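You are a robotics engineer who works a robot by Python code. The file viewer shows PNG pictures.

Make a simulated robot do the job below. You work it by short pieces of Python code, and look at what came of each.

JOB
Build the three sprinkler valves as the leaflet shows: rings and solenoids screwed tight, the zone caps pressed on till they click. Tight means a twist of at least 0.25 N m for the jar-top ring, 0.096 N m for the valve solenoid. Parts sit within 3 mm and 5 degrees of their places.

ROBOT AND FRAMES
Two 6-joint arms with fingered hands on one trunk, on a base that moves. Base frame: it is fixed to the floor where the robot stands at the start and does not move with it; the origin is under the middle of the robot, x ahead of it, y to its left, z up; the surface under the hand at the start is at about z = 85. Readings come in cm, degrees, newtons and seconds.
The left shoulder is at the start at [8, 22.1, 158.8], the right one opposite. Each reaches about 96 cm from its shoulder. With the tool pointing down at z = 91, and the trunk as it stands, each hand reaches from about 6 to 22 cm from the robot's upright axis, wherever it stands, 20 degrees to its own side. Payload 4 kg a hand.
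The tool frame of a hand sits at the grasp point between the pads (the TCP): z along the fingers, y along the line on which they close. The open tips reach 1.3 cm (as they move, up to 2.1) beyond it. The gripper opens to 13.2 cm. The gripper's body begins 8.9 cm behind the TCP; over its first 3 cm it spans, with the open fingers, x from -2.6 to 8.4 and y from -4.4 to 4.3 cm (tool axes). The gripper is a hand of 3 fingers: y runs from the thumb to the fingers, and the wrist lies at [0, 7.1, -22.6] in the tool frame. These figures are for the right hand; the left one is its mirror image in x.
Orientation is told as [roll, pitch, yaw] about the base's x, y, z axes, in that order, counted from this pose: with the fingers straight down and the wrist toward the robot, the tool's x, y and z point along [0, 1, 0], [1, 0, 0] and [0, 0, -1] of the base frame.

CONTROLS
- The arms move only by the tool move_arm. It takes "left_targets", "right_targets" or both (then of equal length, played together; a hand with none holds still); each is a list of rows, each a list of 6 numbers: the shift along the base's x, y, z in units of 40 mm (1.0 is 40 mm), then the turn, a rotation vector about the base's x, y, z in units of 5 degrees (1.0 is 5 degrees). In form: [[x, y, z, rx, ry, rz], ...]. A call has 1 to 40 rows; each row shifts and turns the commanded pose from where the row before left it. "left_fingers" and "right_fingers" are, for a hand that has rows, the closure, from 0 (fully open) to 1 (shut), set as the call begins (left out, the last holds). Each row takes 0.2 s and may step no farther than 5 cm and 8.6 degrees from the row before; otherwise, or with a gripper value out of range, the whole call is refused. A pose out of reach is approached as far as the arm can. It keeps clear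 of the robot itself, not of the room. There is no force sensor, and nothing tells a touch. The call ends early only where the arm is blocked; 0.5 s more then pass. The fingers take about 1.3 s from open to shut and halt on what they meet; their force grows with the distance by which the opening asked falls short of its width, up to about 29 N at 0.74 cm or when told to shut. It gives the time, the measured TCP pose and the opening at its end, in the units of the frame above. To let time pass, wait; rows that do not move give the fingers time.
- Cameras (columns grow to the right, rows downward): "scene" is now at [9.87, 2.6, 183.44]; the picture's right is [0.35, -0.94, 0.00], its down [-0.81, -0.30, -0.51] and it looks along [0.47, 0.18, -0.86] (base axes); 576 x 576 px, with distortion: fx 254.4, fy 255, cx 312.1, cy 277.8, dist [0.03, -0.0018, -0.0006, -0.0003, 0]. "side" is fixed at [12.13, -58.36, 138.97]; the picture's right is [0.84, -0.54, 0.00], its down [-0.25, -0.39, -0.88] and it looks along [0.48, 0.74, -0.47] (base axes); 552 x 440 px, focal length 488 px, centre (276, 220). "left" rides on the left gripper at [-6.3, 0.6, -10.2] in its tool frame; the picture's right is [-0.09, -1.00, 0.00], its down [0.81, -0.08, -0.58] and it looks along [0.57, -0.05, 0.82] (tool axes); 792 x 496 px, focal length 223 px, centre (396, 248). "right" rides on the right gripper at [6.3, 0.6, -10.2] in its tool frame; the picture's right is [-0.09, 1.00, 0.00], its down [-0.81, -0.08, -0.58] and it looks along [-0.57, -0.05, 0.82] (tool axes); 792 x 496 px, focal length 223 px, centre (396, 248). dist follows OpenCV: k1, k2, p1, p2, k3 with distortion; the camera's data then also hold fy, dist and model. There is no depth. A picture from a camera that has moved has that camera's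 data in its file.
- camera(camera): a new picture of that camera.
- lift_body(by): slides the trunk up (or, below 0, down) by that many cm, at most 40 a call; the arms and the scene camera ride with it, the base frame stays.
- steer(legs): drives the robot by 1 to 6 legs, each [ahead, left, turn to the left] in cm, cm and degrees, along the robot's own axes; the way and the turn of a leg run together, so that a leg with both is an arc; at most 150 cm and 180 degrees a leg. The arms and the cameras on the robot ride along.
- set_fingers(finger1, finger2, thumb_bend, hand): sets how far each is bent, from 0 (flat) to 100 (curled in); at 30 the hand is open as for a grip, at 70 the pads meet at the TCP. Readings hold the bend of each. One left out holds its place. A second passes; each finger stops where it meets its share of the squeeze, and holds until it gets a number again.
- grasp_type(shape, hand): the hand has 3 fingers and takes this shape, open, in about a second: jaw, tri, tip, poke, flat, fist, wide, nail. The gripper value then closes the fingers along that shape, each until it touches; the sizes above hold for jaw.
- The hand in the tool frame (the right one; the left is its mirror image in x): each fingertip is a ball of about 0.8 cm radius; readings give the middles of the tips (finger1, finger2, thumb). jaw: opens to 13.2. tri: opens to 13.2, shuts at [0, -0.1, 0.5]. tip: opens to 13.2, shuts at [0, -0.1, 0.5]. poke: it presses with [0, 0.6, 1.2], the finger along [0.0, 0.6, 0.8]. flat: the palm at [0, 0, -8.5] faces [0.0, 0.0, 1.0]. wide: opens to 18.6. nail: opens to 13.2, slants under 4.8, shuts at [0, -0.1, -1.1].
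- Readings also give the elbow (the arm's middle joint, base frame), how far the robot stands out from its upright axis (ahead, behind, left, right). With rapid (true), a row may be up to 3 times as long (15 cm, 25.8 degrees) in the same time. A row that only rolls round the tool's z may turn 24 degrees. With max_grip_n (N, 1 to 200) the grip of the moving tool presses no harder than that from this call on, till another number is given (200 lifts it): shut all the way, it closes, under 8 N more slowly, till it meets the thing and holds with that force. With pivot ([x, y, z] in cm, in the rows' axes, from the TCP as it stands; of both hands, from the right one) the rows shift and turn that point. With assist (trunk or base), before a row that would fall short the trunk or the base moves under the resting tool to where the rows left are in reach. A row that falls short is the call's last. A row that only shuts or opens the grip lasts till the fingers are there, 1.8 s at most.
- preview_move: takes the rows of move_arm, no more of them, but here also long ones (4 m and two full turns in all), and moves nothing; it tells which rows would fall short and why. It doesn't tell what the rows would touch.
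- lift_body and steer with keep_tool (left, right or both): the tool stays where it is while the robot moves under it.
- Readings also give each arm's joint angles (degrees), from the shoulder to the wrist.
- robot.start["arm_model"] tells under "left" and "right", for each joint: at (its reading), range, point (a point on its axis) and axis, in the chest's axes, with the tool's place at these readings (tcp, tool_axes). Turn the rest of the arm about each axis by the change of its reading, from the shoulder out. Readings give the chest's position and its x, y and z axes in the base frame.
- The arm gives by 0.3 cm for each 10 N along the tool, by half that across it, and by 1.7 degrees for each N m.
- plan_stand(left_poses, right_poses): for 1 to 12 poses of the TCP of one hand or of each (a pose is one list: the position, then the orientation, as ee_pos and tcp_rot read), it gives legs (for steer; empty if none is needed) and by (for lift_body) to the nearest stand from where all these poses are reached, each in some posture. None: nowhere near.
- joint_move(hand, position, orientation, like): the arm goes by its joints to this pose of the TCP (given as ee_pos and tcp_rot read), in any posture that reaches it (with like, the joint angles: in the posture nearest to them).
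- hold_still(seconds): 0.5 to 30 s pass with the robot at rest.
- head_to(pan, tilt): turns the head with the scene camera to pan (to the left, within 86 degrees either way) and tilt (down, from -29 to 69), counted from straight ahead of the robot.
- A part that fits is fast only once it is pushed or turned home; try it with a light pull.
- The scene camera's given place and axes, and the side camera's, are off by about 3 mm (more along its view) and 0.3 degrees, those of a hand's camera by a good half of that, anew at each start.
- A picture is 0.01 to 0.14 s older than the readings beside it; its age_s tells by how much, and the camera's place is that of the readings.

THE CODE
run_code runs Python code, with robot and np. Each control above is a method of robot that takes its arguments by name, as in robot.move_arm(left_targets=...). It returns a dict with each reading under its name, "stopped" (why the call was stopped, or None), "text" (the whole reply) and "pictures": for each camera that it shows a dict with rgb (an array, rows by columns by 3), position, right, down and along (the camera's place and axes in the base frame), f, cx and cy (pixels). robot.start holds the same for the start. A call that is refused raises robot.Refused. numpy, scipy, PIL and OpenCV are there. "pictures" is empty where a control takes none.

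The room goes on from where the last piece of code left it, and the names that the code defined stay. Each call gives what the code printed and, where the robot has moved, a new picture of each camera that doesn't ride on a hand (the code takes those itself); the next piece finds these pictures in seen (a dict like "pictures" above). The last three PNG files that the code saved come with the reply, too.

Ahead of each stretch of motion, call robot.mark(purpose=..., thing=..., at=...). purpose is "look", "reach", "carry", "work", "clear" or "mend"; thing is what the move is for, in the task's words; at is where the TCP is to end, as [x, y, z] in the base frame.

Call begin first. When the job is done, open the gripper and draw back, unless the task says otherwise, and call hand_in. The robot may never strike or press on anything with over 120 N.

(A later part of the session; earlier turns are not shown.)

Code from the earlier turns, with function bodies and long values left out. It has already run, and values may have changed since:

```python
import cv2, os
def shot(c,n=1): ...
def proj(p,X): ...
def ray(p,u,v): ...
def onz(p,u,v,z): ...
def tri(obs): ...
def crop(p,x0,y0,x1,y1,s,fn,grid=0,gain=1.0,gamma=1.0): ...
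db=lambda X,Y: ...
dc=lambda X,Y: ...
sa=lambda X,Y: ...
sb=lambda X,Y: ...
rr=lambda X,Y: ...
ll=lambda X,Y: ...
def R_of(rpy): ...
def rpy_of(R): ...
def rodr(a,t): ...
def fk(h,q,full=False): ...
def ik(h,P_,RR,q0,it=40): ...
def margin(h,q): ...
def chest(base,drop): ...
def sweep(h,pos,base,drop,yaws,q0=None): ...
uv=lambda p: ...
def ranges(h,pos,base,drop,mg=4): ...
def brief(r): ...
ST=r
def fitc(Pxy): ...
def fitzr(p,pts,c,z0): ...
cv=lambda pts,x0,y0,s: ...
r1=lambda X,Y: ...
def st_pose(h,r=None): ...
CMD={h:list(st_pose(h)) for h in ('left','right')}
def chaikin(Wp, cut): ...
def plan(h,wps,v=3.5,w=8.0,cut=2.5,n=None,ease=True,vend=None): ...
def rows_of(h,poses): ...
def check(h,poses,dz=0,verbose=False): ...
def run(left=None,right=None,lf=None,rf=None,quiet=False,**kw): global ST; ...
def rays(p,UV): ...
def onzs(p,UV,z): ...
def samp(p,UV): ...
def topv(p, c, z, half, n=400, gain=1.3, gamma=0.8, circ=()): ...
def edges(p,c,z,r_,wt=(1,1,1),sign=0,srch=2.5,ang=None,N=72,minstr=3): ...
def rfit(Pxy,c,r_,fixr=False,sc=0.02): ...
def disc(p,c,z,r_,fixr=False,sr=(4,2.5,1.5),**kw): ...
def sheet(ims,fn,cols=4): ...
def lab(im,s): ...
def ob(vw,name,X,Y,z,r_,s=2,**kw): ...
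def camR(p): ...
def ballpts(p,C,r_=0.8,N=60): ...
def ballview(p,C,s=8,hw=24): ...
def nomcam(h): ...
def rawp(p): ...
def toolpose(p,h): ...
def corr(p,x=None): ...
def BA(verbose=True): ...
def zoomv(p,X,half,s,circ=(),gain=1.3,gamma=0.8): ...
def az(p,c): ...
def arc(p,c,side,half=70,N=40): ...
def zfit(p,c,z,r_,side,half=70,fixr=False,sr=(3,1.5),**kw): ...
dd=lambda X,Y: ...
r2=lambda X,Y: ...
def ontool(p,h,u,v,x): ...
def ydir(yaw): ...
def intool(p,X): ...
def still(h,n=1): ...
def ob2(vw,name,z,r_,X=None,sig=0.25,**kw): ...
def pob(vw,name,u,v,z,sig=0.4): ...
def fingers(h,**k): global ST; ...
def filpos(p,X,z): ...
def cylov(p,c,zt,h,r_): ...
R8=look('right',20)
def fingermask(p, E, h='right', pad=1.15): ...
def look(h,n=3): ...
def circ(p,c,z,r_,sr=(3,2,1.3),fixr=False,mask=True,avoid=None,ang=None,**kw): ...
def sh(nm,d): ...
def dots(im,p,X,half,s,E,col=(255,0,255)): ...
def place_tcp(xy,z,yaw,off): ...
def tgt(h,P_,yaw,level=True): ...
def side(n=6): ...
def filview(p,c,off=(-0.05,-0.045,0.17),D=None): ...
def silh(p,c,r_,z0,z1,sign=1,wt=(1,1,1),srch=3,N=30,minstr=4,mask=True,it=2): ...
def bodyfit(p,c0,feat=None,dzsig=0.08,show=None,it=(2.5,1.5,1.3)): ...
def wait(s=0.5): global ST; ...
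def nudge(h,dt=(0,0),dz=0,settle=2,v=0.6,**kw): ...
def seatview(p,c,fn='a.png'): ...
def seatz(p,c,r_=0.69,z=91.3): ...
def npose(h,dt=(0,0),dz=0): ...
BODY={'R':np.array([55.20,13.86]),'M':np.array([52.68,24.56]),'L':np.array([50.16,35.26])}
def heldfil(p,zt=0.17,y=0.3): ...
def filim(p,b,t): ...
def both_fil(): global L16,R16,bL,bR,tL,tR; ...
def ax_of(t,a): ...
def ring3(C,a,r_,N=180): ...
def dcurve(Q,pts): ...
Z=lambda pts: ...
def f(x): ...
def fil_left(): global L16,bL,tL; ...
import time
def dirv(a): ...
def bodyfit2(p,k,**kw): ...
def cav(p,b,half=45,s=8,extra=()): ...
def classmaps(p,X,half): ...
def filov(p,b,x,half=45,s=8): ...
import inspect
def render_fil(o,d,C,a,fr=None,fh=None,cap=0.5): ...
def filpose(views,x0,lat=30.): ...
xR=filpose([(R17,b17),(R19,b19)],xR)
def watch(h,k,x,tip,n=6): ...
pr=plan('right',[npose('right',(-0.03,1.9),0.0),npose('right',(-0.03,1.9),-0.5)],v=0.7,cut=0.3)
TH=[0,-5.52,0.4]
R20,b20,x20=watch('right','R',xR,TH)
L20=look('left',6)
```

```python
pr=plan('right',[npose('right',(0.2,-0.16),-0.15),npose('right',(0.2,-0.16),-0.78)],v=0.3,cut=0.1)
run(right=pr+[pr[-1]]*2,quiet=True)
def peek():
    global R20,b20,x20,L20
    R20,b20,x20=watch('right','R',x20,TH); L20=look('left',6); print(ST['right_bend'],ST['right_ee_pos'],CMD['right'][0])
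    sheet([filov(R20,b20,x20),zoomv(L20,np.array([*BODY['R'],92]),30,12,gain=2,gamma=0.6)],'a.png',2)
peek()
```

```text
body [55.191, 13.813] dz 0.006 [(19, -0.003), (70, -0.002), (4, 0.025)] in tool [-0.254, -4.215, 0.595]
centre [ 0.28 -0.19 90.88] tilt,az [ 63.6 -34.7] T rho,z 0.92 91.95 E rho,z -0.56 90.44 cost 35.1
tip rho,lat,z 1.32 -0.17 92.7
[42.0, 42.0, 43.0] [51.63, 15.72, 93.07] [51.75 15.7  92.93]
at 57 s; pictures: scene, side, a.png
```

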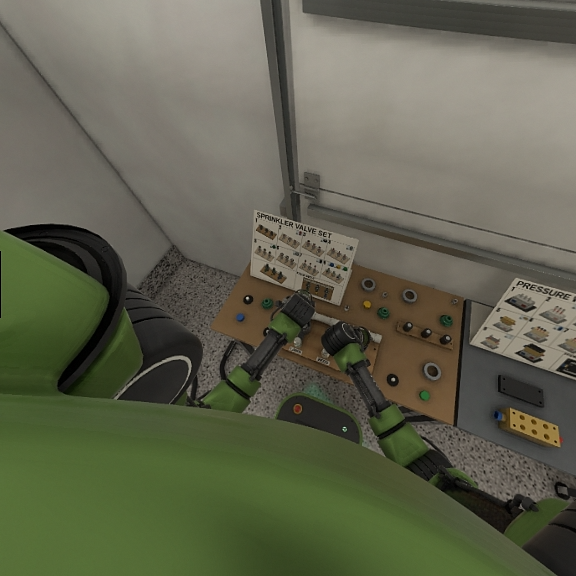

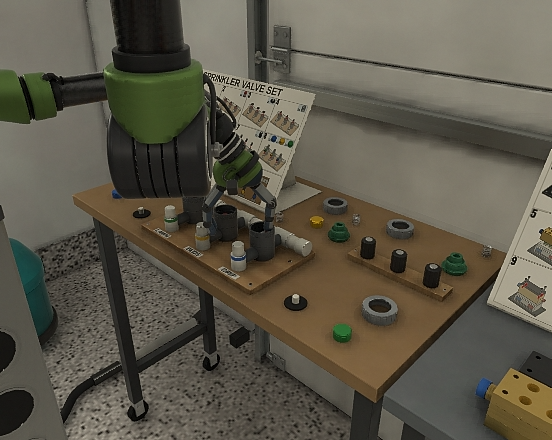

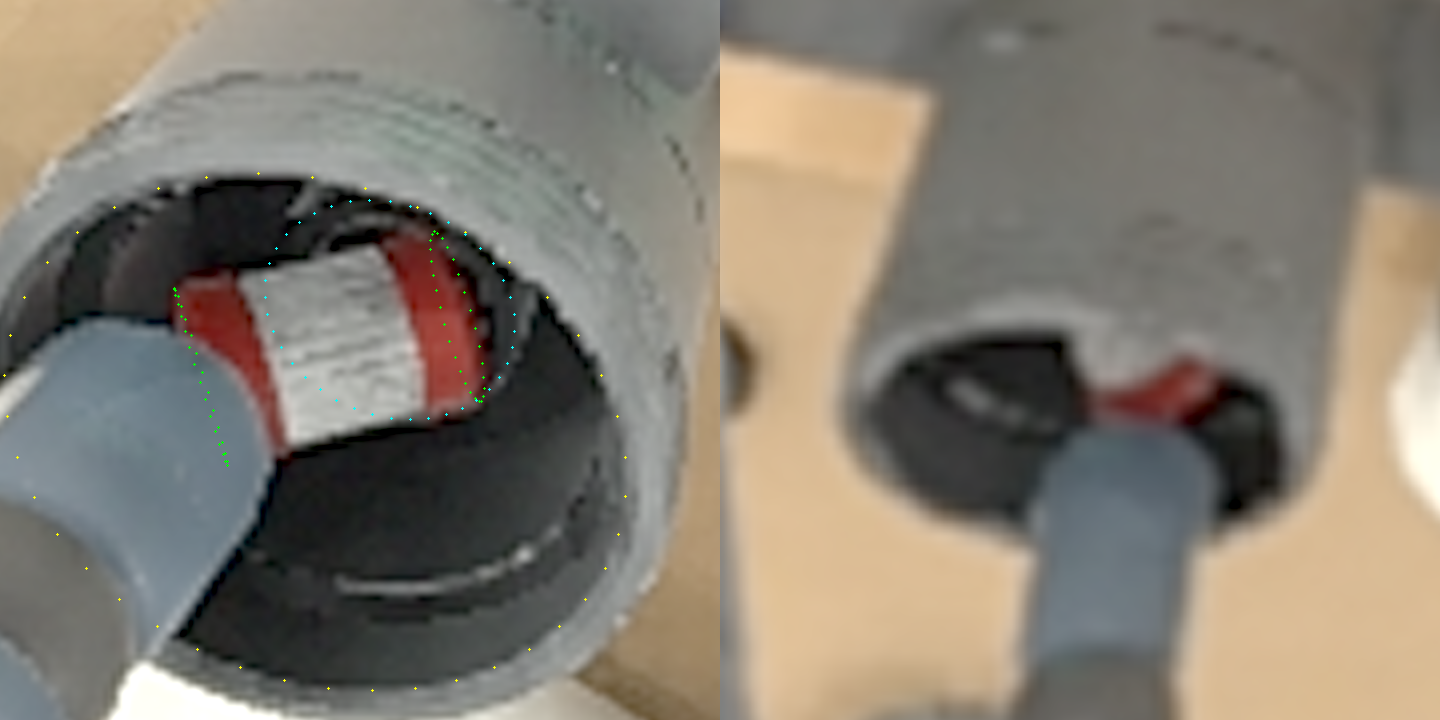

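```python
nudge('right',(-0.1,0.05),-0.2,settle=2,v=0.2,quiet=True,max_grip_n=8)
R20,b20,x20=watch('right','R',x20,[0,-5.45,0.4]); print(ST['right_bend'])
fingers('right',thumb_bend=45.2)
TH=[0,-5.0,0.4]; peek()
```

```text
body [55.278, 13.964] dz 0.043 [(20, -0.005), (69, 0.001), (5, 0.019)] in tool [-0.211, -4.281, 0.51]
centre [ 0.23 -0.16 90.91] tilt,az [ 67.8 -34.4] T rho,z 0.94 91.94 E rho,z -0.64 90.53 cost 42.7
tip rho,lat,z 1.18 -0.14 92.62
[42.0, 42.0, 41.0]
t=59.3 right bend [42.0, 42.0, 45.0] tips [[1.21, 5.41, 0.48], [-1.18, 5.43, 0.47], [-0.05, -5.16, 0.45]] w=9.16 stopped=None
body [55.129, 13.822] dz 0.009 [(19, -0.026), (77, 0.006), (3, 0.026)] in tool [-0.185, -4.103, 0.455]
centre [ 0.15 -0.1  90.95] tilt,az [ 64.4 -34.3] T rho,z 0.78 92.01 E rho,z -0.72 90.52 cost 54.3
tip rho,lat,z 0.91 -0.13 92.56
[42.0, 42.0, 45.0] [51.55, 15.73, 92.85] [51.76 15.81 92.73]
at 60 s; pictures: scene, side, a.png
```

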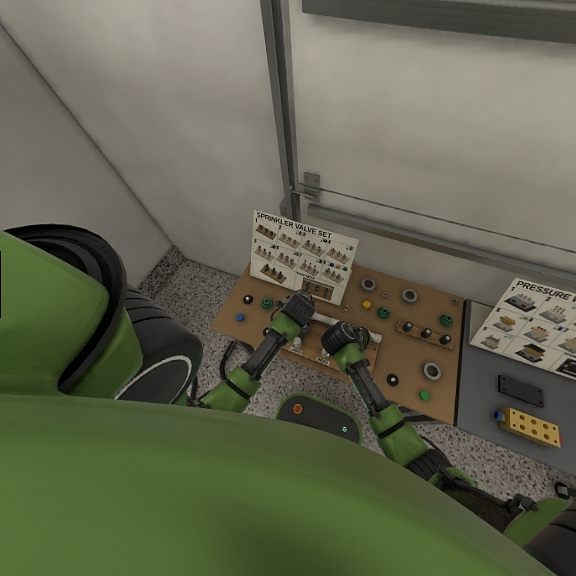

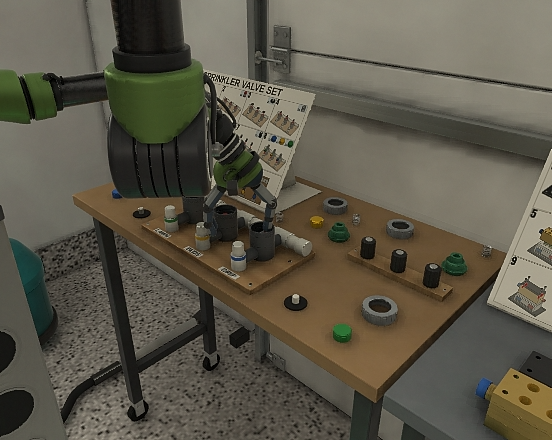

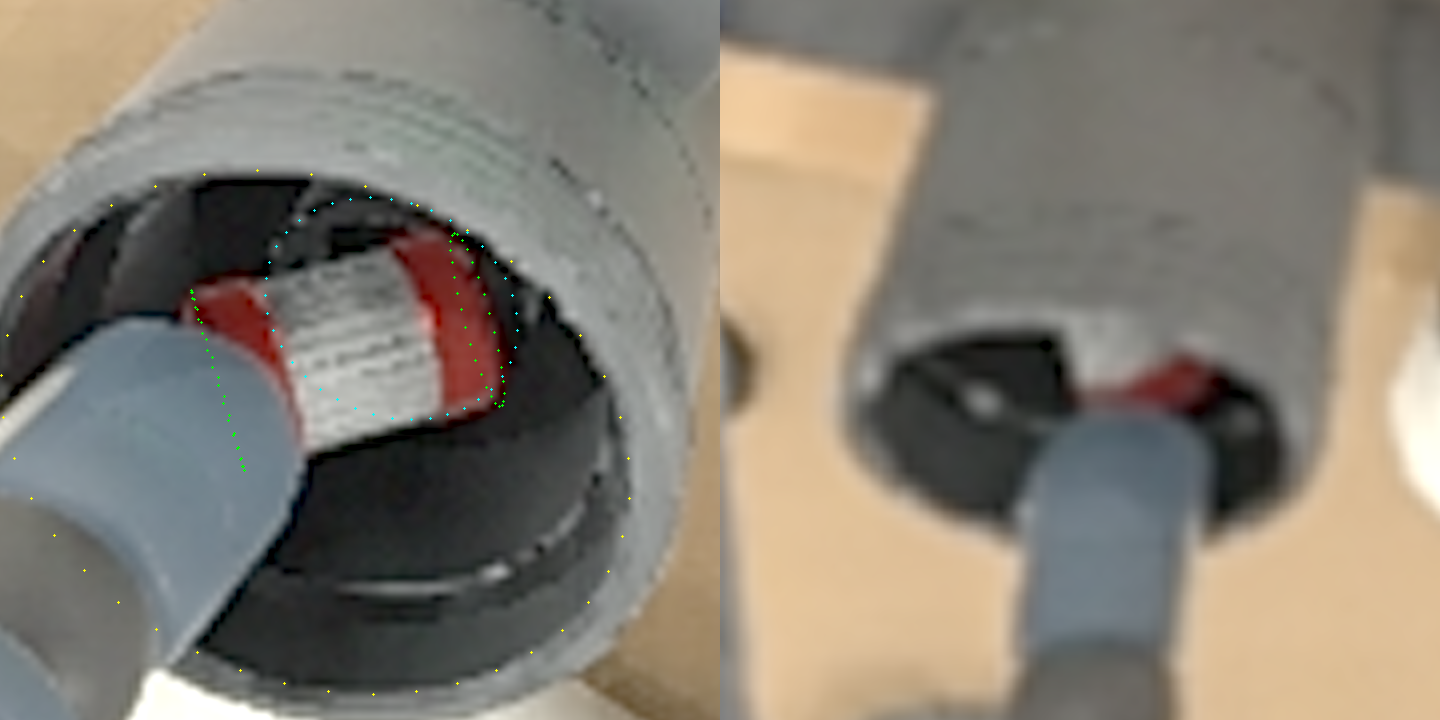

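```python
import shutil,importlib.util
print([ (c,shutil.which(c)) for c in ('gcc','cc','g++','clang','tcc')],importlib.util.find_spec('numba'),os.cpu_count())
# collar profile from the best views
p=R8; c=np.array([52.643,24.54]); 
for z in (90.3,):
    z_=z+0.095
    for nm,angs in (('side+',az(p,c)+90+np.linspace(-20,20,9)),('side-',az(p,c)-90+np.linspace(-20,20,9)),('far',az(p,c)+np.linspace(-20,20,9)),('near',az(p,c)+180+np.linspace(-20,20,9))):
        rs=np.arange(0.55,1.3,0.05); print(nm,[int(np.mean([samp(p,proj(p,np.array([c[0]+r_*np.cos(np.radians(a)),c[1]+r_*np.sin(np.radians(a)),z_]))[None]).mean() for a in angs])) for r_ in rs])
print(rs)
```

```text
[('gcc', None), ('cc', None), ('g++', None), ('clang', None), ('tcc', None)] None 2
side+ [5, 6, 5, 7, 9, 11, 14, 17, 16, 12, 7, 4, 4, 4, 3]
side- [5, 5, 5, 6, 13, 19, 20, 20, 22, 17, 7, 4, 4, 5, 5]
far [7, 8, 9, 13, 21, 23, 20, 17, 16, 13, 8, 4, 3, 4, 4]
near [6, 6, 6, 8, 22, 31, 24, 18, 17, 19, 15, 9, 9, 9, 7]
[0.55 0.6  0.65 0.7  0.75 0.8  0.85 0.9  0.95 1.   1.05 1.1  1.15 1.2  1.25]
at 60 s; pictures: none, as the robot has not moved
```

```python
def sim(x0,paths,mu,ch,rin=0.76,bev=0.08,zt=90.3,zf=89.4,T=1.0,dt=2e-4,muf=1.0,rb=0.8,rec=10,kf=30.):
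    B=len(x0); X=np.array(x0,float); Vv=np.zeros((B,3)); mu=np.broadcast_to(mu,(B,))[:,None]; ch=np.broadcast_to(ch,(B,))[:,None]*1.0; rin=np.broadcast_to(rin,(B,))[:,None]*1.0
    m=0.003; r,h=0.7,1.0; I=m*(3*r*r+4*h*h)/12; k=4000.   # units: kg cm s (force 0.01 N)
    ph=np.radians(np.arange(-90,91,7.5)); n1=len(ph); ps=np.radians(np.arange(0,181,7.5))
    le=np.tile((r-bev)*np.sin(ph),2); ly=np.tile((r-bev)*np.cos(ph),2); ls=np.r_[-np.ones(n1),np.ones(n1)]*(h-bev)
    vr=np.concatenate([rin+0*ps,rin+ch+0*ps,1.03+0*rin+0*ps],1); vz=np.concatenate([zt-ch+0*ps,zt+0*ch+0*ps,zt+0*ch+0*ps],1); vx=vr*np.tile(np.cos(ps),3); vy=vr*np.tile(np.sin(ps),3)
    N=2*n1*2+vx.shape[1]+1; S=np.zeros((B,N,3)); out=[]; ns=int(T/dt); tt=np.arange(ns+1)*dt
    PB=np.array([[np.interp(tt,np.array(p)[:,0],np.array(p)[:,j]) for j in (1,2)] for p in paths]); MU=np.concatenate([mu+np.zeros((B,N-1)),np.full((B,1),muf)],1); Fm=np.zeros(B)
    def cyl(px,py,pz,sn,cs):
        dx=px-X[:,:1]; dz=pz-X[:,1:2]; s=dx*sn+dz*cs; e=dx*cs-dz*sn; rr_=np.hypot(e,py)+1e-9
        qa=rr_-(r-bev); qb=np.abs(s)-(h-bev); pa=np.maximum(qa,0); pb=np.maximum(qb,0); L=np.hypot(pa,pb); ins=L<1e-9
        d=L+np.minimum(np.maximum(qa,qb),0)-bev; wa=np.where(ins,qa>qb,pa/(L+1e-12)); wb=np.where(ins,qa<=qb,pb/(L+1e-12))*np.sign(s)
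        ne=wa*e/rr_; return d,-(ne*cs+wb*sn),-wa*py/rr_,-(-ne*sn+wb*cs)
    for it in range(ns):
        sn,cs=np.sin(X[:,2:3]),np.cos(X[:,2:3])
        px=X[:,:1]+le*cs+ls*sn; pz=X[:,1:2]-le*sn+ls*cs; ro=np.hypot(px,ly)+1e-9
        D=np.stack([rin-ro,(-(ro-rin-ch)+(pz-zt))*0.7071,pz-zt+0*ro,ro-1.03]); j=D.argmax(0); d1=D.max(0)-bev
        nr=np.array([-1,-.7071,0,1])[j]; nz=np.array([0,.7071,1,0])[j]
        dw=np.where(pz<91.6,1.85,2.17)-ro; df=pz-zf; w=dw<df; d2=np.minimum(dw,df)-bev
        d3,ax,ay,az_=cyl(vx,vy,vz,sn,cs); bx,bz=PB[:,0,it:it+1],PB[:,1,it:it+1]; d4,fx,fy,fz=cyl(bx,0*bx,bz,sn,cs)
        d=np.concatenate([d1,d2,d3,d4-rb],1); nx=np.concatenate([nr*px/ro,-1.0*w*px/ro,ax,fx],1); ny=np.concatenate([nr*ly/ro,-1.0*w*ly/ro,ay,fy],1); nz_=np.concatenate([nz,1.0*~w,az_,fz],1)
        cx=np.concatenate([px-bev*nx[:,:2*n1],px,vx,bx+rb*fx],1)-X[:,:1]; cz=np.concatenate([pz-bev*nz,pz,vz,bz+rb*fz],1)-X[:,1:2]
        on=d<0; ux=Vv[:,:1]+Vv[:,2:]*cz; uz=Vv[:,1:2]-Vv[:,2:]*cx
        ux[:,-1]-=(PB[:,0,it+1]-PB[:,0,it])/dt; uz[:,-1]-=(PB[:,1,it+1]-PB[:,1,it])/dt
        K=np.full((B,N),k)*np.minimum(1,4/np.maximum(on[:,:-1].sum(1,keepdims=True),1)); K[:,-1]=kf*100*0.5
        un=ux*nx+uz*nz_; Fn=np.where(on,np.maximum(-K*d-K*1.2e-4*un,0),0)
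        S[...,0]+=ux*dt; S[...,2]+=uz*dt; sd=S[...,0]*nx+S[...,1]*ny+S[...,2]*nz_; S[...,0]-=sd*nx; S[...,1]-=sd*ny; S[...,2]-=sd*nz_
        sm=np.sqrt((S*S).sum(-1))+1e-12; S*=np.minimum(1,MU*Fn/K/sm)[...,None]
        Fx=Fn*nx-K*S[...,0]; Fz=Fn*nz_-K*S[...,2]; Fm=np.maximum(Fm,Fn[:,-1]/100)
        Vv[:,0]+=dt*Fx.sum(1)/m; Vv[:,1]+=dt*(Fz.sum(1)/m-981); Vv[:,2]+=dt*(Fx*cz-Fz*cx).sum(1)/I; Vv*=1-dt*15; X+=dt*Vv
        if it%(ns//rec)==ns//rec-1: out.append(X.copy())
    return np.array(out),Fm
def desc(x): return f"{np.degrees(x[2]):4.0f}/{x[0]-np.sin(x[2]):5.2f}/{x[1]-np.cos(x[2]):5.2f}"
far=[[0,0,99],[1,0,99]]
cases=[(mu,ch,rin) for mu in (0.1,0.25,0.5) for ch in (0.001,0.1,0.16) for rin in (0.74,0.78)]
t0=time.time(); o,_=sim([[0.36,90.95,np.radians(62)]]*len(cases),[far]*len(cases),*np.array(cases).T,T=0.5,rec=2); print(time.time()-t0)
for cs_,x in zip(cases,o[-1]): print(cs_,desc(x))
```

```text
1.7034945487976074
(0.1, 0.001, 0.74)   72/-0.57/90.61
(0.1, 0.001, 0.78)   66/-0.56/90.48
(0.1, 0.1, 0.74)   65/-0.54/90.44
(0.1, 0.1, 0.78)   63/-0.55/90.36
(0.1, 0.16, 0.74)   55/-0.44/90.23
(0.1, 0.16, 0.78)   61/-0.52/90.28
(0.25, 0.001, 0.74)   63/-0.48/90.47
(0.25, 0.001, 0.78)   64/-0.52/90.45
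(0.25, 0.1, 0.74)   64/-0.52/90.42
(0.25, 0.1, 0.78)   62/-0.53/90.35
(0.25, 0.16, 0.74)   59/-0.48/90.29
(0.25, 0.16, 0.78)   58/-0.49/90.22
(0.5, 0.001, 0.74)   62/-0.46/90.45
(0.5, 0.001, 0.78)   65/-0.52/90.45
(0.5, 0.1, 0.74)   65/-0.53/90.43
(0.5, 0.1, 0.78)   62/-0.53/90.35
(0.5, 0.16, 0.74)   61/-0.51/90.33
(0.5, 0.16, 0.78)   58/-0.49/90.22
at 60 s; pictures: none, as the robot has not moved
```

```python
x0=[0.37,90.86,np.radians(63.5)]
MUS=[0.1,0.2,0.35,0.5,0.8]
def trial(named,T=1.2,mus=MUS,x0=x0,ch=0.1,rin=0.75,rec=6,**kw):
    ps=[p for p in named.values() for mu in mus]; o,Fm=sim([x0]*len(ps),ps,np.array(mus*len(named)),ch,rin,T=T,rec=rec,**kw); i=0
    for nm in named:
        for mu in mus: print(f'{nm:8s} mu {mu:4.2f} F {Fm[i]:4.1f} | '+' | '.join(desc(x) for x in o[:,i])); i+=1
    return o
t0=time.time()
trial({'replay':[[0,1.3,92.8],[0.2,1.25,92.6],[0.6,0.92,92.56],[0.8,0.92,92.56],[0.9,0.92,93.2]],
 'vault':[[0,1.3,92.8],[0.2,1.3,92.52],[0.45,0.85,92.8],[0.7,0.3,92.95],[0.9,-0.2,92.9],[1.0,-0.2,93.5]],
 'rake':[[0,-1.05,92.2],[0.2,-1.05,91.8],[0.8,-1.05,91.15],[0.85,-1.05,91.15],[1.05,-1.05,93.5]],
 'rakeout':[[0,-0.7,92.2],[0.2,-0.7,91.9],[0.5,-0.4,91.7],[0.8,-0.6,91.4],[1.05,-1.05,93.5]]}); print(time.time()-t0)
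```

```text
replay   mu 0.10 F  2.6 |   64/-0.53/90.39 |   60/-0.56/90.35 |   56/-0.57/90.31 |   56/-0.57/90.31 |   66/-0.55/90.43 |   66/-0.55/90.43
replay   mu 0.20 F  2.7 |   64/-0.53/90.39 |   60/-0.56/90.36 |   57/-0.57/90.33 |   57/-0.57/90.33 |   63/-0.53/90.39 |   63/-0.53/90.39
replay   mu 0.35 F  2.8 |   63/-0.53/90.39 |   60/-0.55/90.36 |   57/-0.58/90.33 |   57/-0.58/90.33 |   62/-0.51/90.38 |   62/-0.51/90.38
replay   mu 0.50 F  2.8 |   63/-0.53/90.39 |   60/-0.55/90.36 |   57/-0.57/90.33 |   57/-0.57/90.33 |   63/-0.51/90.39 |   63/-0.51/90.39
replay   mu 0.80 F  2.9 |   63/-0.53/90.39 |   60/-0.55/90.36 |   57/-0.57/90.34 |   57/-0.57/90.34 |   66/-0.56/90.44 |   66/-0.56/90.44
vault    mu 0.10 F  1.2 |   65/-0.55/90.39 |   53/-0.57/90.34 |   30/-0.16/90.06 |   35/-0.22/90.05 |   35/-0.22/90.05 |   35/-0.22/90.05
vault    mu 0.20 F  2.5 |   64/-0.54/90.39 |   53/-0.58/90.35 |   40/-0.59/90.31 |   24/-0.51/90.25 |   37/-0.51/90.28 |   62/-0.50/90.37
vault    mu 0.35 F  2.7 |   64/-0.53/90.39 |   53/-0.57/90.35 |   40/-0.59/90.31 |   26/-0.59/90.28 |   34/-0.59/90.32 |   62/-0.50/90.37
vault    mu 0.50 F  2.8 |   64/-0.53/90.39 |   53/-0.57/90.35 |   40/-0.59/90.31 |   26/-0.59/90.28 |   34/-0.59/90.32 |   63/-0.53/90.39
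vault    mu 0.80 F  2.8 |   64/-0.53/90.39 |   53/-0.56/90.35 |   40/-0.59/90.31 |   26/-0.59/90.28 |   36/-0.59/90.32 |   63/-0.52/90.39
rake     mu 0.10 F  2.0 |   63/-0.52/90.39 |   51/-0.37/90.20 |   37/-0.22/90.05 |   28/-0.16/89.91 |   46/-0.31/90.15 |   46/-0.31/90.15
rake     mu 0.20 F  1.9 |   63/-0.52/90.39 |   51/-0.38/90.21 |   38/-0.23/90.05 |   29/-0.17/89.91 |   40/-0.26/90.08 |   40/-0.26/90.08
rake     mu 0.35 F  1.8 |   63/-0.53/90.39 |   50/-0.36/90.20 |   40/-0.27/90.07 |   31/-0.19/89.91 |   51/-0.37/90.21 |   51/-0.37/90.21
rake     mu 0.50 F  2.0 |   63/-0.53/90.39 |   51/-0.37/90.21 |   42/-0.29/90.07 |   34/-0.22/89.93 |   42/-0.27/90.10 |   42/-0.27/90.10
rake     mu 0.80 F  2.4 |   63/-0.52/90.39 |   54/-0.42/90.25 |   44/-0.31/90.08 |   38/-0.27/89.97 |   38/-0.27/90.00 |   38/-0.27/90.00
rakeout  mu 0.10 F  4.9 |   56/-0.42/90.28 |   52/-0.28/90.26 |   48/-0.26/90.17 |   37/-0.22/89.96 |   57/-0.44/90.29 |   57/-0.44/90.29
rakeout  mu 0.20 F  4.8 |   56/-0.43/90.28 |   55/-0.35/90.27 |   51/-0.33/90.17 |   41/-0.28/89.96 |   51/-0.38/90.21 |   51/-0.38/90.21
rakeout  mu 0.35 F  4.9 |   57/-0.44/90.29 |   58/-0.41/90.30 |   54/-0.38/90.20 |   45/-0.34/90.01 |   56/-0.43/90.28 |   56/-0.43/90.28
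rakeout  mu 0.50 F  5.5 |   62/-0.52/90.36 |   63/-0.49/90.35 |   59/-0.46/90.25 |   52/-0.44/90.09 |   56/-0.42/90.27 |   56/-0.42/90.27
rakeout  mu 0.80 F  5.7 |   63/-0.52/90.37 |   63/-0.49/90.35 |   60/-0.47/90.27 |   54/-0.45/90.12 |   52/-0.38/90.22 |   52/-0.38/90.22
5.1488938331604
at 60 s; pictures: none, as the robot has not moved
```

```python
src=inspect.getsource(sim) if False else None
import types
def mk_sim(kk):
    co=sim.__code__; consts=tuple(kk if c==4000. else c for c in co.co_consts); return types.FunctionType(co.replace(co_consts=consts),globals(),'sim',sim.__defaults__)
sim0=sim
mus=[0.15,0.35,0.7]
for kk in (4000.,800.):
    sim=mk_sim(kk) if kk!=4000. else sim0
    print('k',kk)
    rk=lambda rho,z:[[0,rho,92.2],[0.2,rho,91.8],[0.8,rho,z],[0.85,rho,z],[1.1,rho,93.5]]
    o=trial({'replay':[[0,1.3,92.8],[0.2,1.25,92.6],[0.6,0.92,92.56],[0.8,0.92,92.56],[0.9,0.92,93.2]],'rk.95':rk(-0.95,91.3),'rk.7':rk(-0.7,91.45),'rk.95d':rk(-0.95,91.1)},mus=mus,rb=0.86)
    trial({'push':[[0,1.3,93.2],[0.2,1.3,92.5],[0.9,0.2,92.55],[1.0,0.2,93.5]],'pushhi':[[0,1.3,93.2],[0.2,1.3,92.75],[0.9,0.0,92.75],[1.0,0,93.5]]},mus=mus,x0=[-0.28+np.sin(0.75),90.1+np.cos(0.75),0.75],rb=0.86)
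    sim=sim0
```

```text
k 4000.0
replay   mu 0.15 F  3.3 |   64/-0.55/90.38 |   61/-0.56/90.35 |   57/-0.58/90.31 |   57/-0.58/90.31 |   65/-0.54/90.42 |   65/-0.54/90.42
replay   mu 0.35 F  3.4 |   64/-0.54/90.38 |   61/-0.56/90.35 |   58/-0.58/90.33 |   58/-0.58/90.33 |   63/-0.51/90.38 |   63/-0.51/90.38
replay   mu 0.70 F  3.5 |   64/-0.53/90.38 |   61/-0.55/90.36 |   58/-0.57/90.33 |   58/-0.57/90.33 |   66/-0.55/90.43 |   66/-0.55/90.43
rk.95    mu 0.15 F  2.6 |   56/-0.43/90.27 |   42/-0.27/90.10 |   36/-0.23/89.99 |   30/-0.18/89.87 |   45/-0.31/90.14 |   45/-0.31/90.14
rk.95    mu 0.35 F  2.7 |   56/-0.43/90.27 |   46/-0.32/90.13 |   41/-0.28/90.03 |   35/-0.23/89.91 |   46/-0.31/90.15 |   46/-0.31/90.15
rk.95    mu 0.70 F  3.2 |   61/-0.51/90.35 |   52/-0.40/90.20 |   46/-0.35/90.08 |   42/-0.32/89.99 |   40/-0.30/90.04 |   40/-0.30/90.04
rk.7     mu 0.15 F  4.0 |   49/-0.34/90.16 |   45/-0.32/90.09 |   42/-0.29/90.02 |   38/-0.25/89.92 |   57/-0.45/90.29 |   57/-0.45/90.29
rk.7     mu 0.35 F  4.1 |   52/-0.39/90.19 |   49/-0.37/90.13 |   46/-0.35/90.05 |   42/-0.31/89.96 |   55/-0.42/90.27 |   55/-0.42/90.27
rk.7     mu 0.70 F  5.1 |   61/-0.52/90.32 |   58/-0.50/90.26 |   55/-0.48/90.16 |   53/-0.46/90.10 |   49/-0.35/90.20 |   50/-0.35/90.20
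rk.95d   mu 0.15 F  4.1 |   56/-0.43/90.27 |   41/-0.27/90.08 |   32/-0.20/89.91 |   24/-0.14/89.76 |   57/-0.44/90.29 |   57/-0.44/90.29
rk.95d   mu 0.35 F  3.8 |   56/-0.43/90.27 |   44/-0.31/90.09 |   36/-0.24/89.94 |   26/-0.16/89.75 |   50/-0.36/90.20 |   50/-0.36/90.20
rk.95d   mu 0.70 F  3.9 |   61/-0.51/90.35 |   51/-0.39/90.18 |   43/-0.32/90.00 |   34/-0.23/89.83 |   36/-0.27/89.95 |   36/-0.27/89.95
push     mu 0.15 F  0.0 |   25/-0.14/89.94 |   12/-0.08/89.64 |   -0/ 0.05/89.40 |   -0/ 0.05/89.40 |   -0/ 0.05/89.40 |   -0/ 0.05/89.40
push     mu 0.35 F  0.7 |   32/-0.19/90.02 |   23/-0.13/89.89 |    0/ 0.02/89.40 |   -0/ 0.02/89.40 |    0/ 0.02/89.40 |    0/ 0.02/89.40
push     mu 0.70 F  5.7 |   42/-0.27/90.10 |   34/-0.27/90.08 |   25/-0.26/90.06 |   17/-0.25/90.08 |   22/-0.22/90.12 |   44/-0.29/90.13
pushhi   mu 0.15 F  0.0 |   25/-0.14/89.94 |   25/-0.14/89.94 |   23/-0.13/89.92 |    0/ 0.04/89.40 |   -0/ 0.04/89.40 |   -0/ 0.04/89.40
pushhi   mu 0.35 F  0.4 |   32/-0.19/90.02 |   32/-0.19/90.02 |   24/-0.14/89.93 |   -3/-0.00/89.44 |    0/ 0.02/89.40 |   -0/ 0.02/89.40
pushhi   mu 0.70 F  3.6 |   41/-0.27/90.10 |   39/-0.27/90.09 |   28/-0.25/90.08 |   18/-0.23/90.08 |   37/-0.24/90.08 |   44/-0.29/90.13
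k 800.0
replay   mu 0.15 F  1.1 |   64/-0.56/90.37 |   59/-0.58/90.24 |   51/-0.50/90.04 |   51/-0.50/90.03 |   41/-0.27/90.08 |   41/-0.27/90.08
replay   mu 0.35 F  1.6 |   64/-0.55/90.36 |   60/-0.60/90.27 |   57/-0.64/90.21 |   57/-0.64/90.21 |   60/-0.48/90.35 |   61/-0.48/90.35
replay   mu 0.70 F  1.8 |   64/-0.54/90.36 |   61/-0.59/90.28 |   57/-0.64/90.23 |   57/-0.64/90.23 |   66/-0.56/90.44 |   66/-0.56/90.44
rk.95    mu 0.15 F  1.9 |   56/-0.43/90.27 |   44/-0.29/90.10 |   38/-0.22/89.97 |   32/-0.17/89.85 |   52/-0.39/90.21 |   52/-0.39/90.21
rk.95    mu 0.35 F  1.6 |   56/-0.44/90.27 |   49/-0.35/90.13 |   43/-0.29/89.99 |   36/-0.21/89.85 |   51/-0.38/90.21 |   51/-0.38/90.21
rk.95    mu 0.70 F  1.8 |   60/-0.49/90.30 |   54/-0.45/90.15 |   49/-0.39/90.01 |   42/-0.31/89.86 |   40/-0.26/90.08 |   40/-0.26/90.08
rk.7     mu 0.15 F  2.6 |   48/-0.33/90.11 |   44/-0.28/90.01 |   41/-0.24/89.91 |   37/-0.20/89.82 |   51/-0.38/90.21 |   51/-0.38/90.21
rk.7     mu 0.35 F  2.3 |   53/-0.39/90.15 |   49/-0.35/90.05 |   45/-0.30/89.93 |   41/-0.24/89.83 |   60/-0.48/90.34 |   60/-0.48/90.35
rk.7     mu 0.70 F  2.3 |   57/-0.47/90.18 |   53/-0.42/90.07 |   49/-0.37/89.96 |   45/-0.31/89.84 |   57/-0.44/90.29 |   57/-0.45/90.29
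rk.95d   mu 0.15 F  2.7 |   56/-0.43/90.27 |   42/-0.26/90.05 |   33/-0.18/89.88 |   25/-0.07/89.70 |   52/-0.39/90.21 |   52/-0.39/90.21
rk.95d   mu 0.35 F  2.8 |   56/-0.44/90.27 |   46/-0.32/90.08 |   37/-0.22/89.88 |   28/-0.14/89.71 |   55/-0.41/90.26 |   55/-0.41/90.26
rk.95d   mu 0.70 F  2.2 |   60/-0.49/90.30 |   52/-0.43/90.10 |   44/-0.32/89.89 |   34/-0.20/89.68 |   43/-0.28/90.13 |   44/-0.28/90.13
push     mu 0.15 F  0.2 |   41/-0.27/90.08 |   28/-0.18/89.90 |   -2/-0.02/89.44 |   -0/ 0.03/89.40 |   -0/ 0.03/89.40 |    0/ 0.03/89.40
push     mu 0.35 F  0.4 |   41/-0.27/90.08 |   28/-0.18/89.91 |   17/-0.11/89.78 |   -0/ 0.05/89.40 |   -0/ 0.05/89.40 |    0/ 0.05/89.40
push     mu 0.70 F  2.6 |   42/-0.28/90.09 |   34/-0.30/90.01 |   25/-0.29/89.95 |   11/-0.07/89.68 |    0/ 0.00/89.40 |   -0/ 0.00/89.40
pushhi   mu 0.15 F  0.1 |   41/-0.27/90.08 |   38/-0.25/90.05 |   25/-0.15/89.92 |    0/-0.01/89.40 |    0/-0.01/89.40 |   -0/-0.01/89.40
pushhi   mu 0.35 F  0.2 |   41/-0.27/90.08 |   39/-0.26/90.07 |   25/-0.15/89.92 |   19/-0.11/89.83 |   -0/ 0.04/89.40 |    0/ 0.04/89.40
pushhi   mu 0.70 F  2.0 |   42/-0.28/90.10 |   39/-0.28/90.08 |   28/-0.25/90.00 |   17/-0.21/89.99 |   -0/ 0.02/89.40 |   -0/ 0.03/89.40
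at 60 s; pictures: none, as the robot has not moved
```

```python
robot.mark(purpose='mend',thing='toppled filter screen',at=(R20['tcp']+2.6*ydir(149)).tolist())
nudge('right',(0,0),1.1,settle=0,v=0.5,quiet=True)
fingers('right',finger1=20,finger2=20,thumb_bend=40)
pr=plan('right',[npose('right',(-0.15,2.6),0.0),npose('right',(-0.15,2.6),-0.6)],v=0.9,cut=0.4)
run(right=pr+[pr[-1]],quiet=True)
TH=[0,-5.85,0.4]; x20=xR; peek()
```

```text
t=62.5 right bend [33.0, 35.0, 41.0] tips [[1.28, 6.88, 0.53], [-1.2, 6.59, 0.44], [-0.09, -5.79, 0.5]] w=11.25 stopped=None
body [55.124, 13.833] dz -0.007 [(19, -0.021), (77, 0.003), (0, None)] in tool [-0.139, -6.762, 0.923]
centre [ 0.21 -0.19 91.06] tilt,az [ 69.5 -42. ] T rho,z 0.98 92.07 E rho,z -0.65 90.71 cost 67.3
tip rho,lat,z -0.87 -0.31 93.02
[25.0, 26.0, 41.0] [49.3, 17.22, 93.37] [49.61 17.28 93.23]
at 64 s; pictures: scene, side, a.png
```

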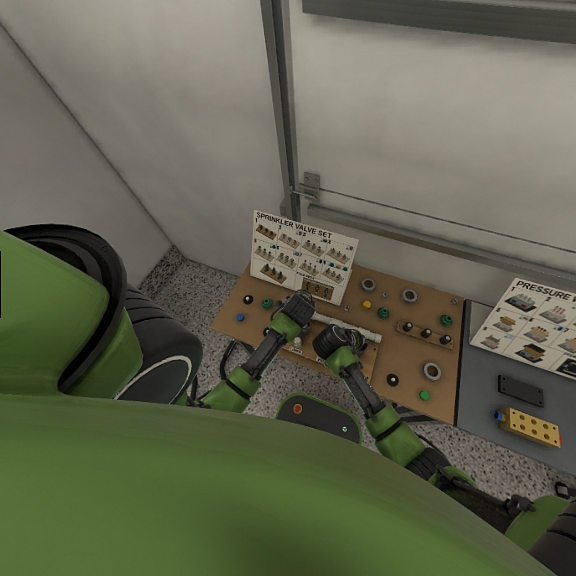

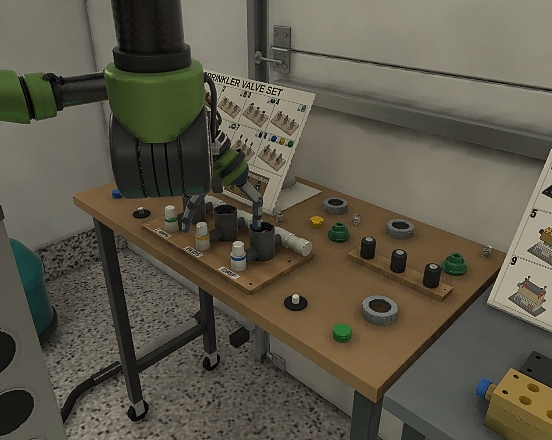

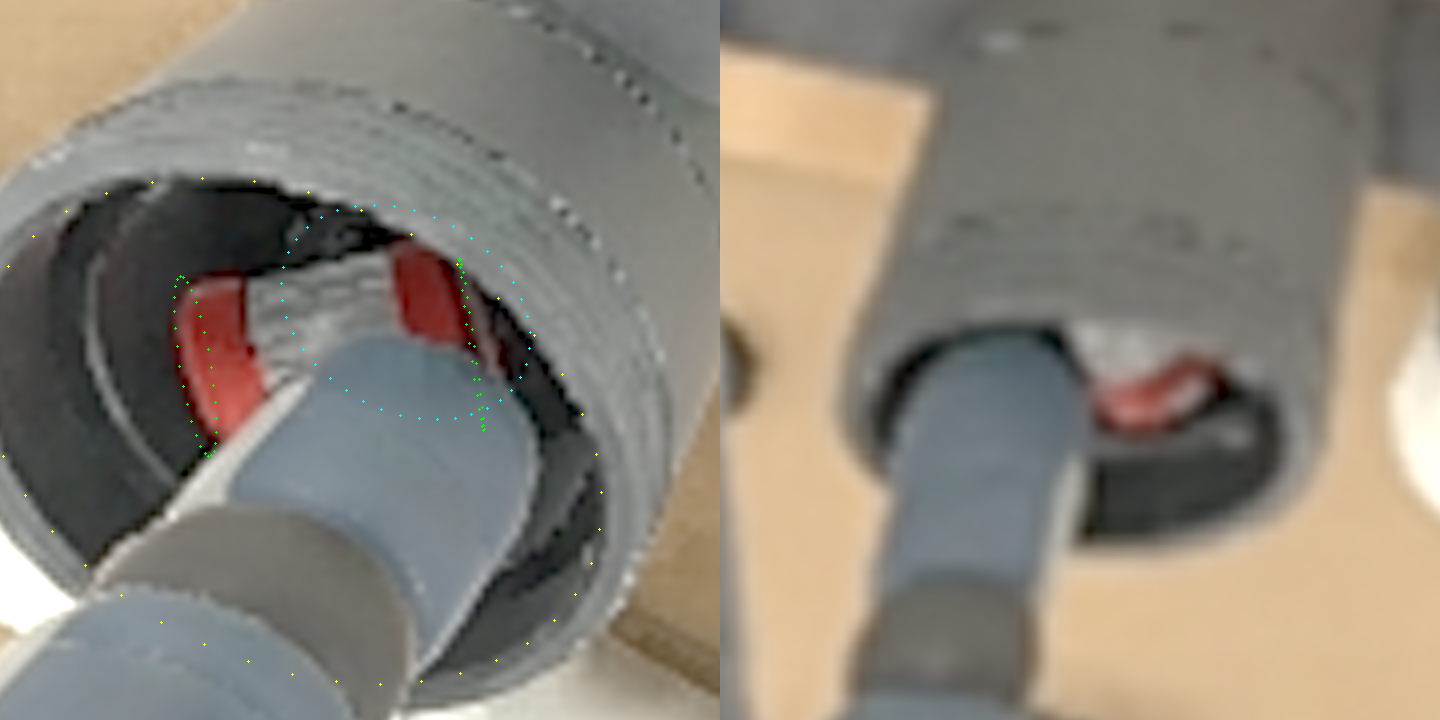

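```python
x1=[-0.64+np.sin(1.2),90.56+np.cos(1.2),1.2]
for kk in (4000.,800.):
    sim=mk_sim(kk) if kk!=4000. else sim0
    print('k',kk)
    o=trial({'straight':[[0,-0.95,92.3],[0.2,-0.95,92.0],[0.8,-0.95,91.25],[0.85,-0.95,91.25],[1.1,-0.95,93.5]],
      'drag':[[0,-0.95,92.3],[0.2,-0.95,91.95],[0.4,-0.7,91.75],[0.8,-0.95,91.25],[0.85,-0.95,91.25],[1.1,-0.95,93.5]],
      'drag2':[[0,-0.95,92.3],[0.2,-0.95,91.95],[0.4,-0.7,91.75],[0.8,-0.95,91.25],[0.85,-0.95,91.25],[0.95,-1.0,91.9],[1.1,-1.3,93.5]]},mus=[0.2,0.5,0.9],rb=0.86,x0=x1)
sim=sim0
```

```text
k 4000.0
straight mu 0.20 F  2.8 |   67/-0.58/90.46 |   51/-0.38/90.21 |   40/-0.26/90.04 |   30/-0.18/89.85 |   46/-0.31/90.15 |   46/-0.31/90.15
straight mu 0.50 F  3.1 |   67/-0.58/90.45 |   55/-0.43/90.26 |   44/-0.32/90.08 |   36/-0.25/89.91 |   52/-0.38/90.22 |   52/-0.38/90.22
straight mu 0.90 F  4.7 |   71/-0.64/90.52 |   61/-0.53/90.34 |   57/-0.50/90.24 |   48/-0.43/90.04 |   49/-0.42/90.12 |   49/-0.42/90.12
drag     mu 0.20 F  3.4 |   65/-0.54/90.42 |   50/-0.22/90.29 |   39/-0.21/90.09 |   27/-0.15/89.88 |   57/-0.45/90.30 |   57/-0.45/90.30
drag     mu 0.50 F  3.5 |   65/-0.56/90.43 |   59/-0.41/90.33 |   50/-0.38/90.13 |   41/-0.32/89.95 |   47/-0.33/90.16 |   47/-0.33/90.16
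drag     mu 0.90 F  5.7 |   70/-0.64/90.51 |   69/-0.59/90.44 |   61/-0.54/90.26 |   54/-0.50/90.10 |   55/-0.50/90.20 |   55/-0.50/90.20
drag2    mu 0.20 F  3.4 |   65/-0.54/90.42 |   50/-0.22/90.29 |   39/-0.21/90.09 |   27/-0.15/89.88 |   46/-0.31/90.14 |   46/-0.31/90.14
drag2    mu 0.50 F  3.5 |   65/-0.56/90.43 |   59/-0.41/90.33 |   50/-0.38/90.13 |   41/-0.32/89.95 |   37/-0.23/90.06 |   37/-0.23/90.06
drag2    mu 0.90 F  5.7 |   70/-0.64/90.51 |   69/-0.59/90.44 |   61/-0.54/90.26 |   54/-0.50/90.10 |   55/-0.49/90.20 |   55/-0.49/90.20
k 800.0
straight mu 0.20 F  2.1 |   67/-0.57/90.45 |   52/-0.39/90.21 |   40/-0.25/90.00 |   31/-0.15/89.81 |   51/-0.37/90.21 |   51/-0.37/90.20
straight mu 0.50 F  1.8 |   68/-0.58/90.46 |   54/-0.41/90.23 |   46/-0.33/90.02 |   36/-0.21/89.81 |   53/-0.40/90.23 |   53/-0.40/90.23
straight mu 0.90 F  2.1 |   71/-0.64/90.49 |   62/-0.55/90.28 |   54/-0.48/90.05 |   45/-0.36/89.82 |   42/-0.37/89.94 |   42/-0.37/89.94
drag     mu 0.20 F  2.1 |   65/-0.55/90.42 |   51/-0.23/90.24 |   40/-0.19/90.02 |   28/-0.10/89.80 |   46/-0.31/90.14 |   46/-0.31/90.14
drag     mu 0.50 F  2.0 |   66/-0.56/90.42 |   60/-0.33/90.29 |   48/-0.29/90.05 |   36/-0.21/89.81 |   53/-0.39/90.24 |   53/-0.40/90.24
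drag     mu 0.90 F  2.5 |   69/-0.62/90.45 |   67/-0.49/90.32 |   56/-0.45/90.07 |   45/-0.37/89.83 |   42/-0.37/89.94 |   42/-0.37/89.94
drag2    mu 0.20 F  2.1 |   65/-0.55/90.42 |   51/-0.23/90.24 |   40/-0.19/90.02 |   28/-0.10/89.80 |   41/-0.27/90.08 |   40/-0.27/90.08
drag2    mu 0.50 F  2.0 |   66/-0.56/90.42 |   60/-0.33/90.29 |   48/-0.29/90.05 |   36/-0.21/89.81 |   48/-0.35/90.16 |   48/-0.35/90.16
drag2    mu 0.90 F  2.5 |   69/-0.62/90.45 |   67/-0.49/90.32 |   56/-0.45/90.07 |   45/-0.37/89.83 |   43/-0.38/89.94 |   43/-0.38/89.94
at 64 s; pictures: none, as the robot has not moved
```

```python
pr=plan('right',[npose('right',(-0.2,0.05),-0.3),npose('right',(-0.2,0.05),-1.35)],v=0.4,cut=0.15)
run(right=pr+[pr[-1]]*2,quiet=True)
def peek(fit=True):
    global R20,b20,x20,L20
    R20=look('right',6); L20=look('left',6); b20=bodyfit2(R20,'R'); print(ST['right_bend'],ST['right_fingertips'][2],ST['right_ee_pos'],CMD['right'][0])
    t=R20['tcp']+R20['Rt']@np.array(TH)-[*b20['c'],b20['dz']]; u=dirv(-38); print('tip rho,lat,z',round(t@u,2),round(t@np.array([-u[1],u[0],0]),2),round(t[2],2))
    if fit: x20=filpose([(R20,b20)],x20)
    sheet([filov(R20,b20,x20) if fit else cav(R20,b20),zoomv(L20,np.array([*BODY['R'],92]),30,12,gain=2,gamma=0.6)],'a.png',2)
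peek(False)
```

```text
body [55.057, 14.037] dz 0.064 [(18, -0.051), (68, 0.014), (0, None)] in tool [0.187, -6.793, -0.458]
[20.0, 21.0, 40.0] [-0.09, -5.79, 0.5] [49.36, 17.45, 92.25] [49.67 17.48 91.88]
tip rho,lat,z -0.96 0.07 91.64
at 66 s; pictures: scene, side, a.png
```

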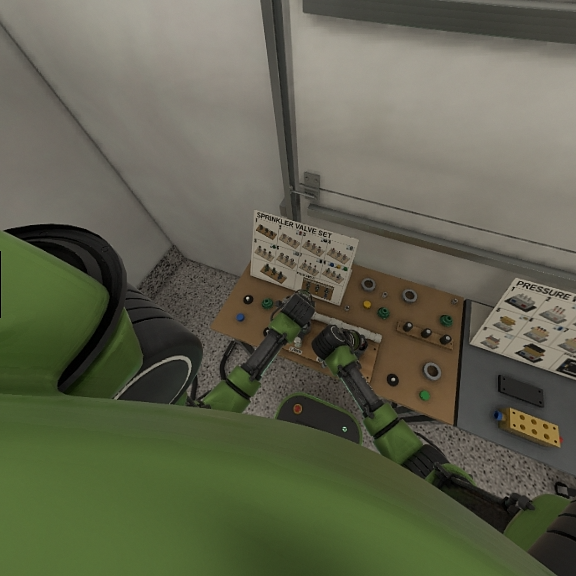

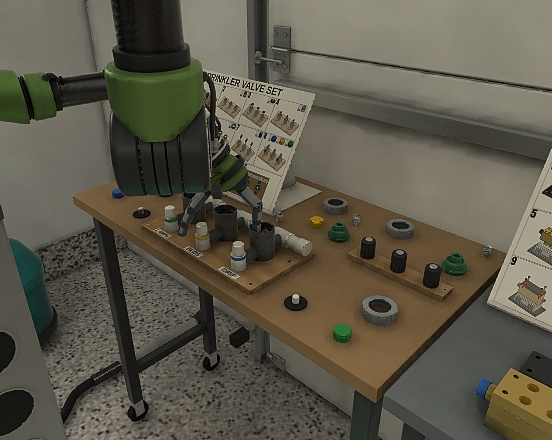

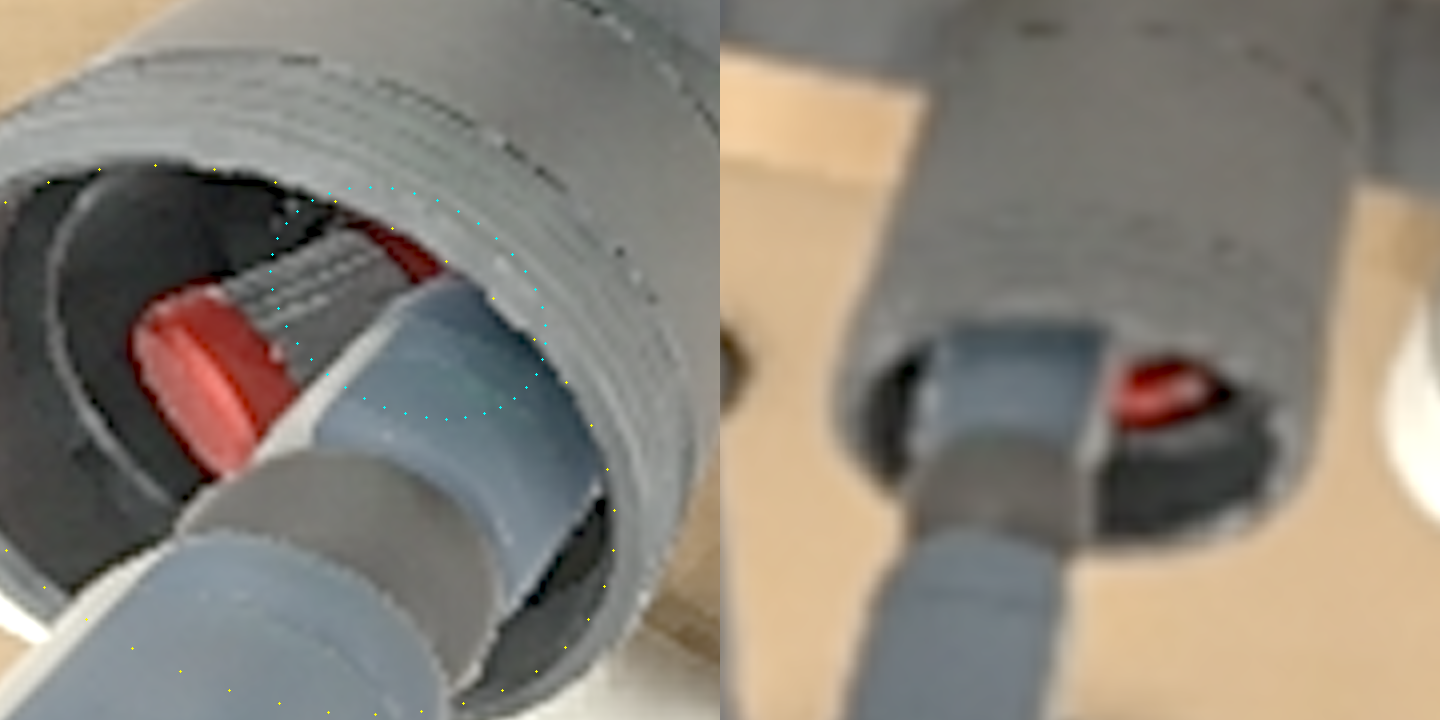

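```python
x20=filpose([(R20,b20)],[0.33,-0.15,90.85,np.radians(50),np.radians(-25)])
nudge('right',(0.06,0.0),-0.4,settle=2,v=0.2,quiet=True)
x20[3]-=0.15; peek()
```

```text
centre [ 0.18 -0.21 91.16] tilt,az [ 46.5 -50. ] T rho,z 0.52 92.36 E rho,z -0.45 90.47 cost 154.9
body [55.122, 13.857] dz 0.033 [(18, -0.043), (64, 0.012), (0, None)] in tool [0.139, -6.804, -0.63]
[20.0, 21.0, 40.0] [-0.02, -5.69, 0.47] [49.44, 17.43, 91.97] [49.63 17.43 91.48]
tip rho,lat,z -0.96 0.03 91.46
centre [ 0.16 -0.18 90.87] tilt,az [ 33.4 -49.2] T rho,z 0.21 92.09 E rho,z -0.31 90.03 cost 166.9
at 68 s; pictures: scene, side, a.png
```

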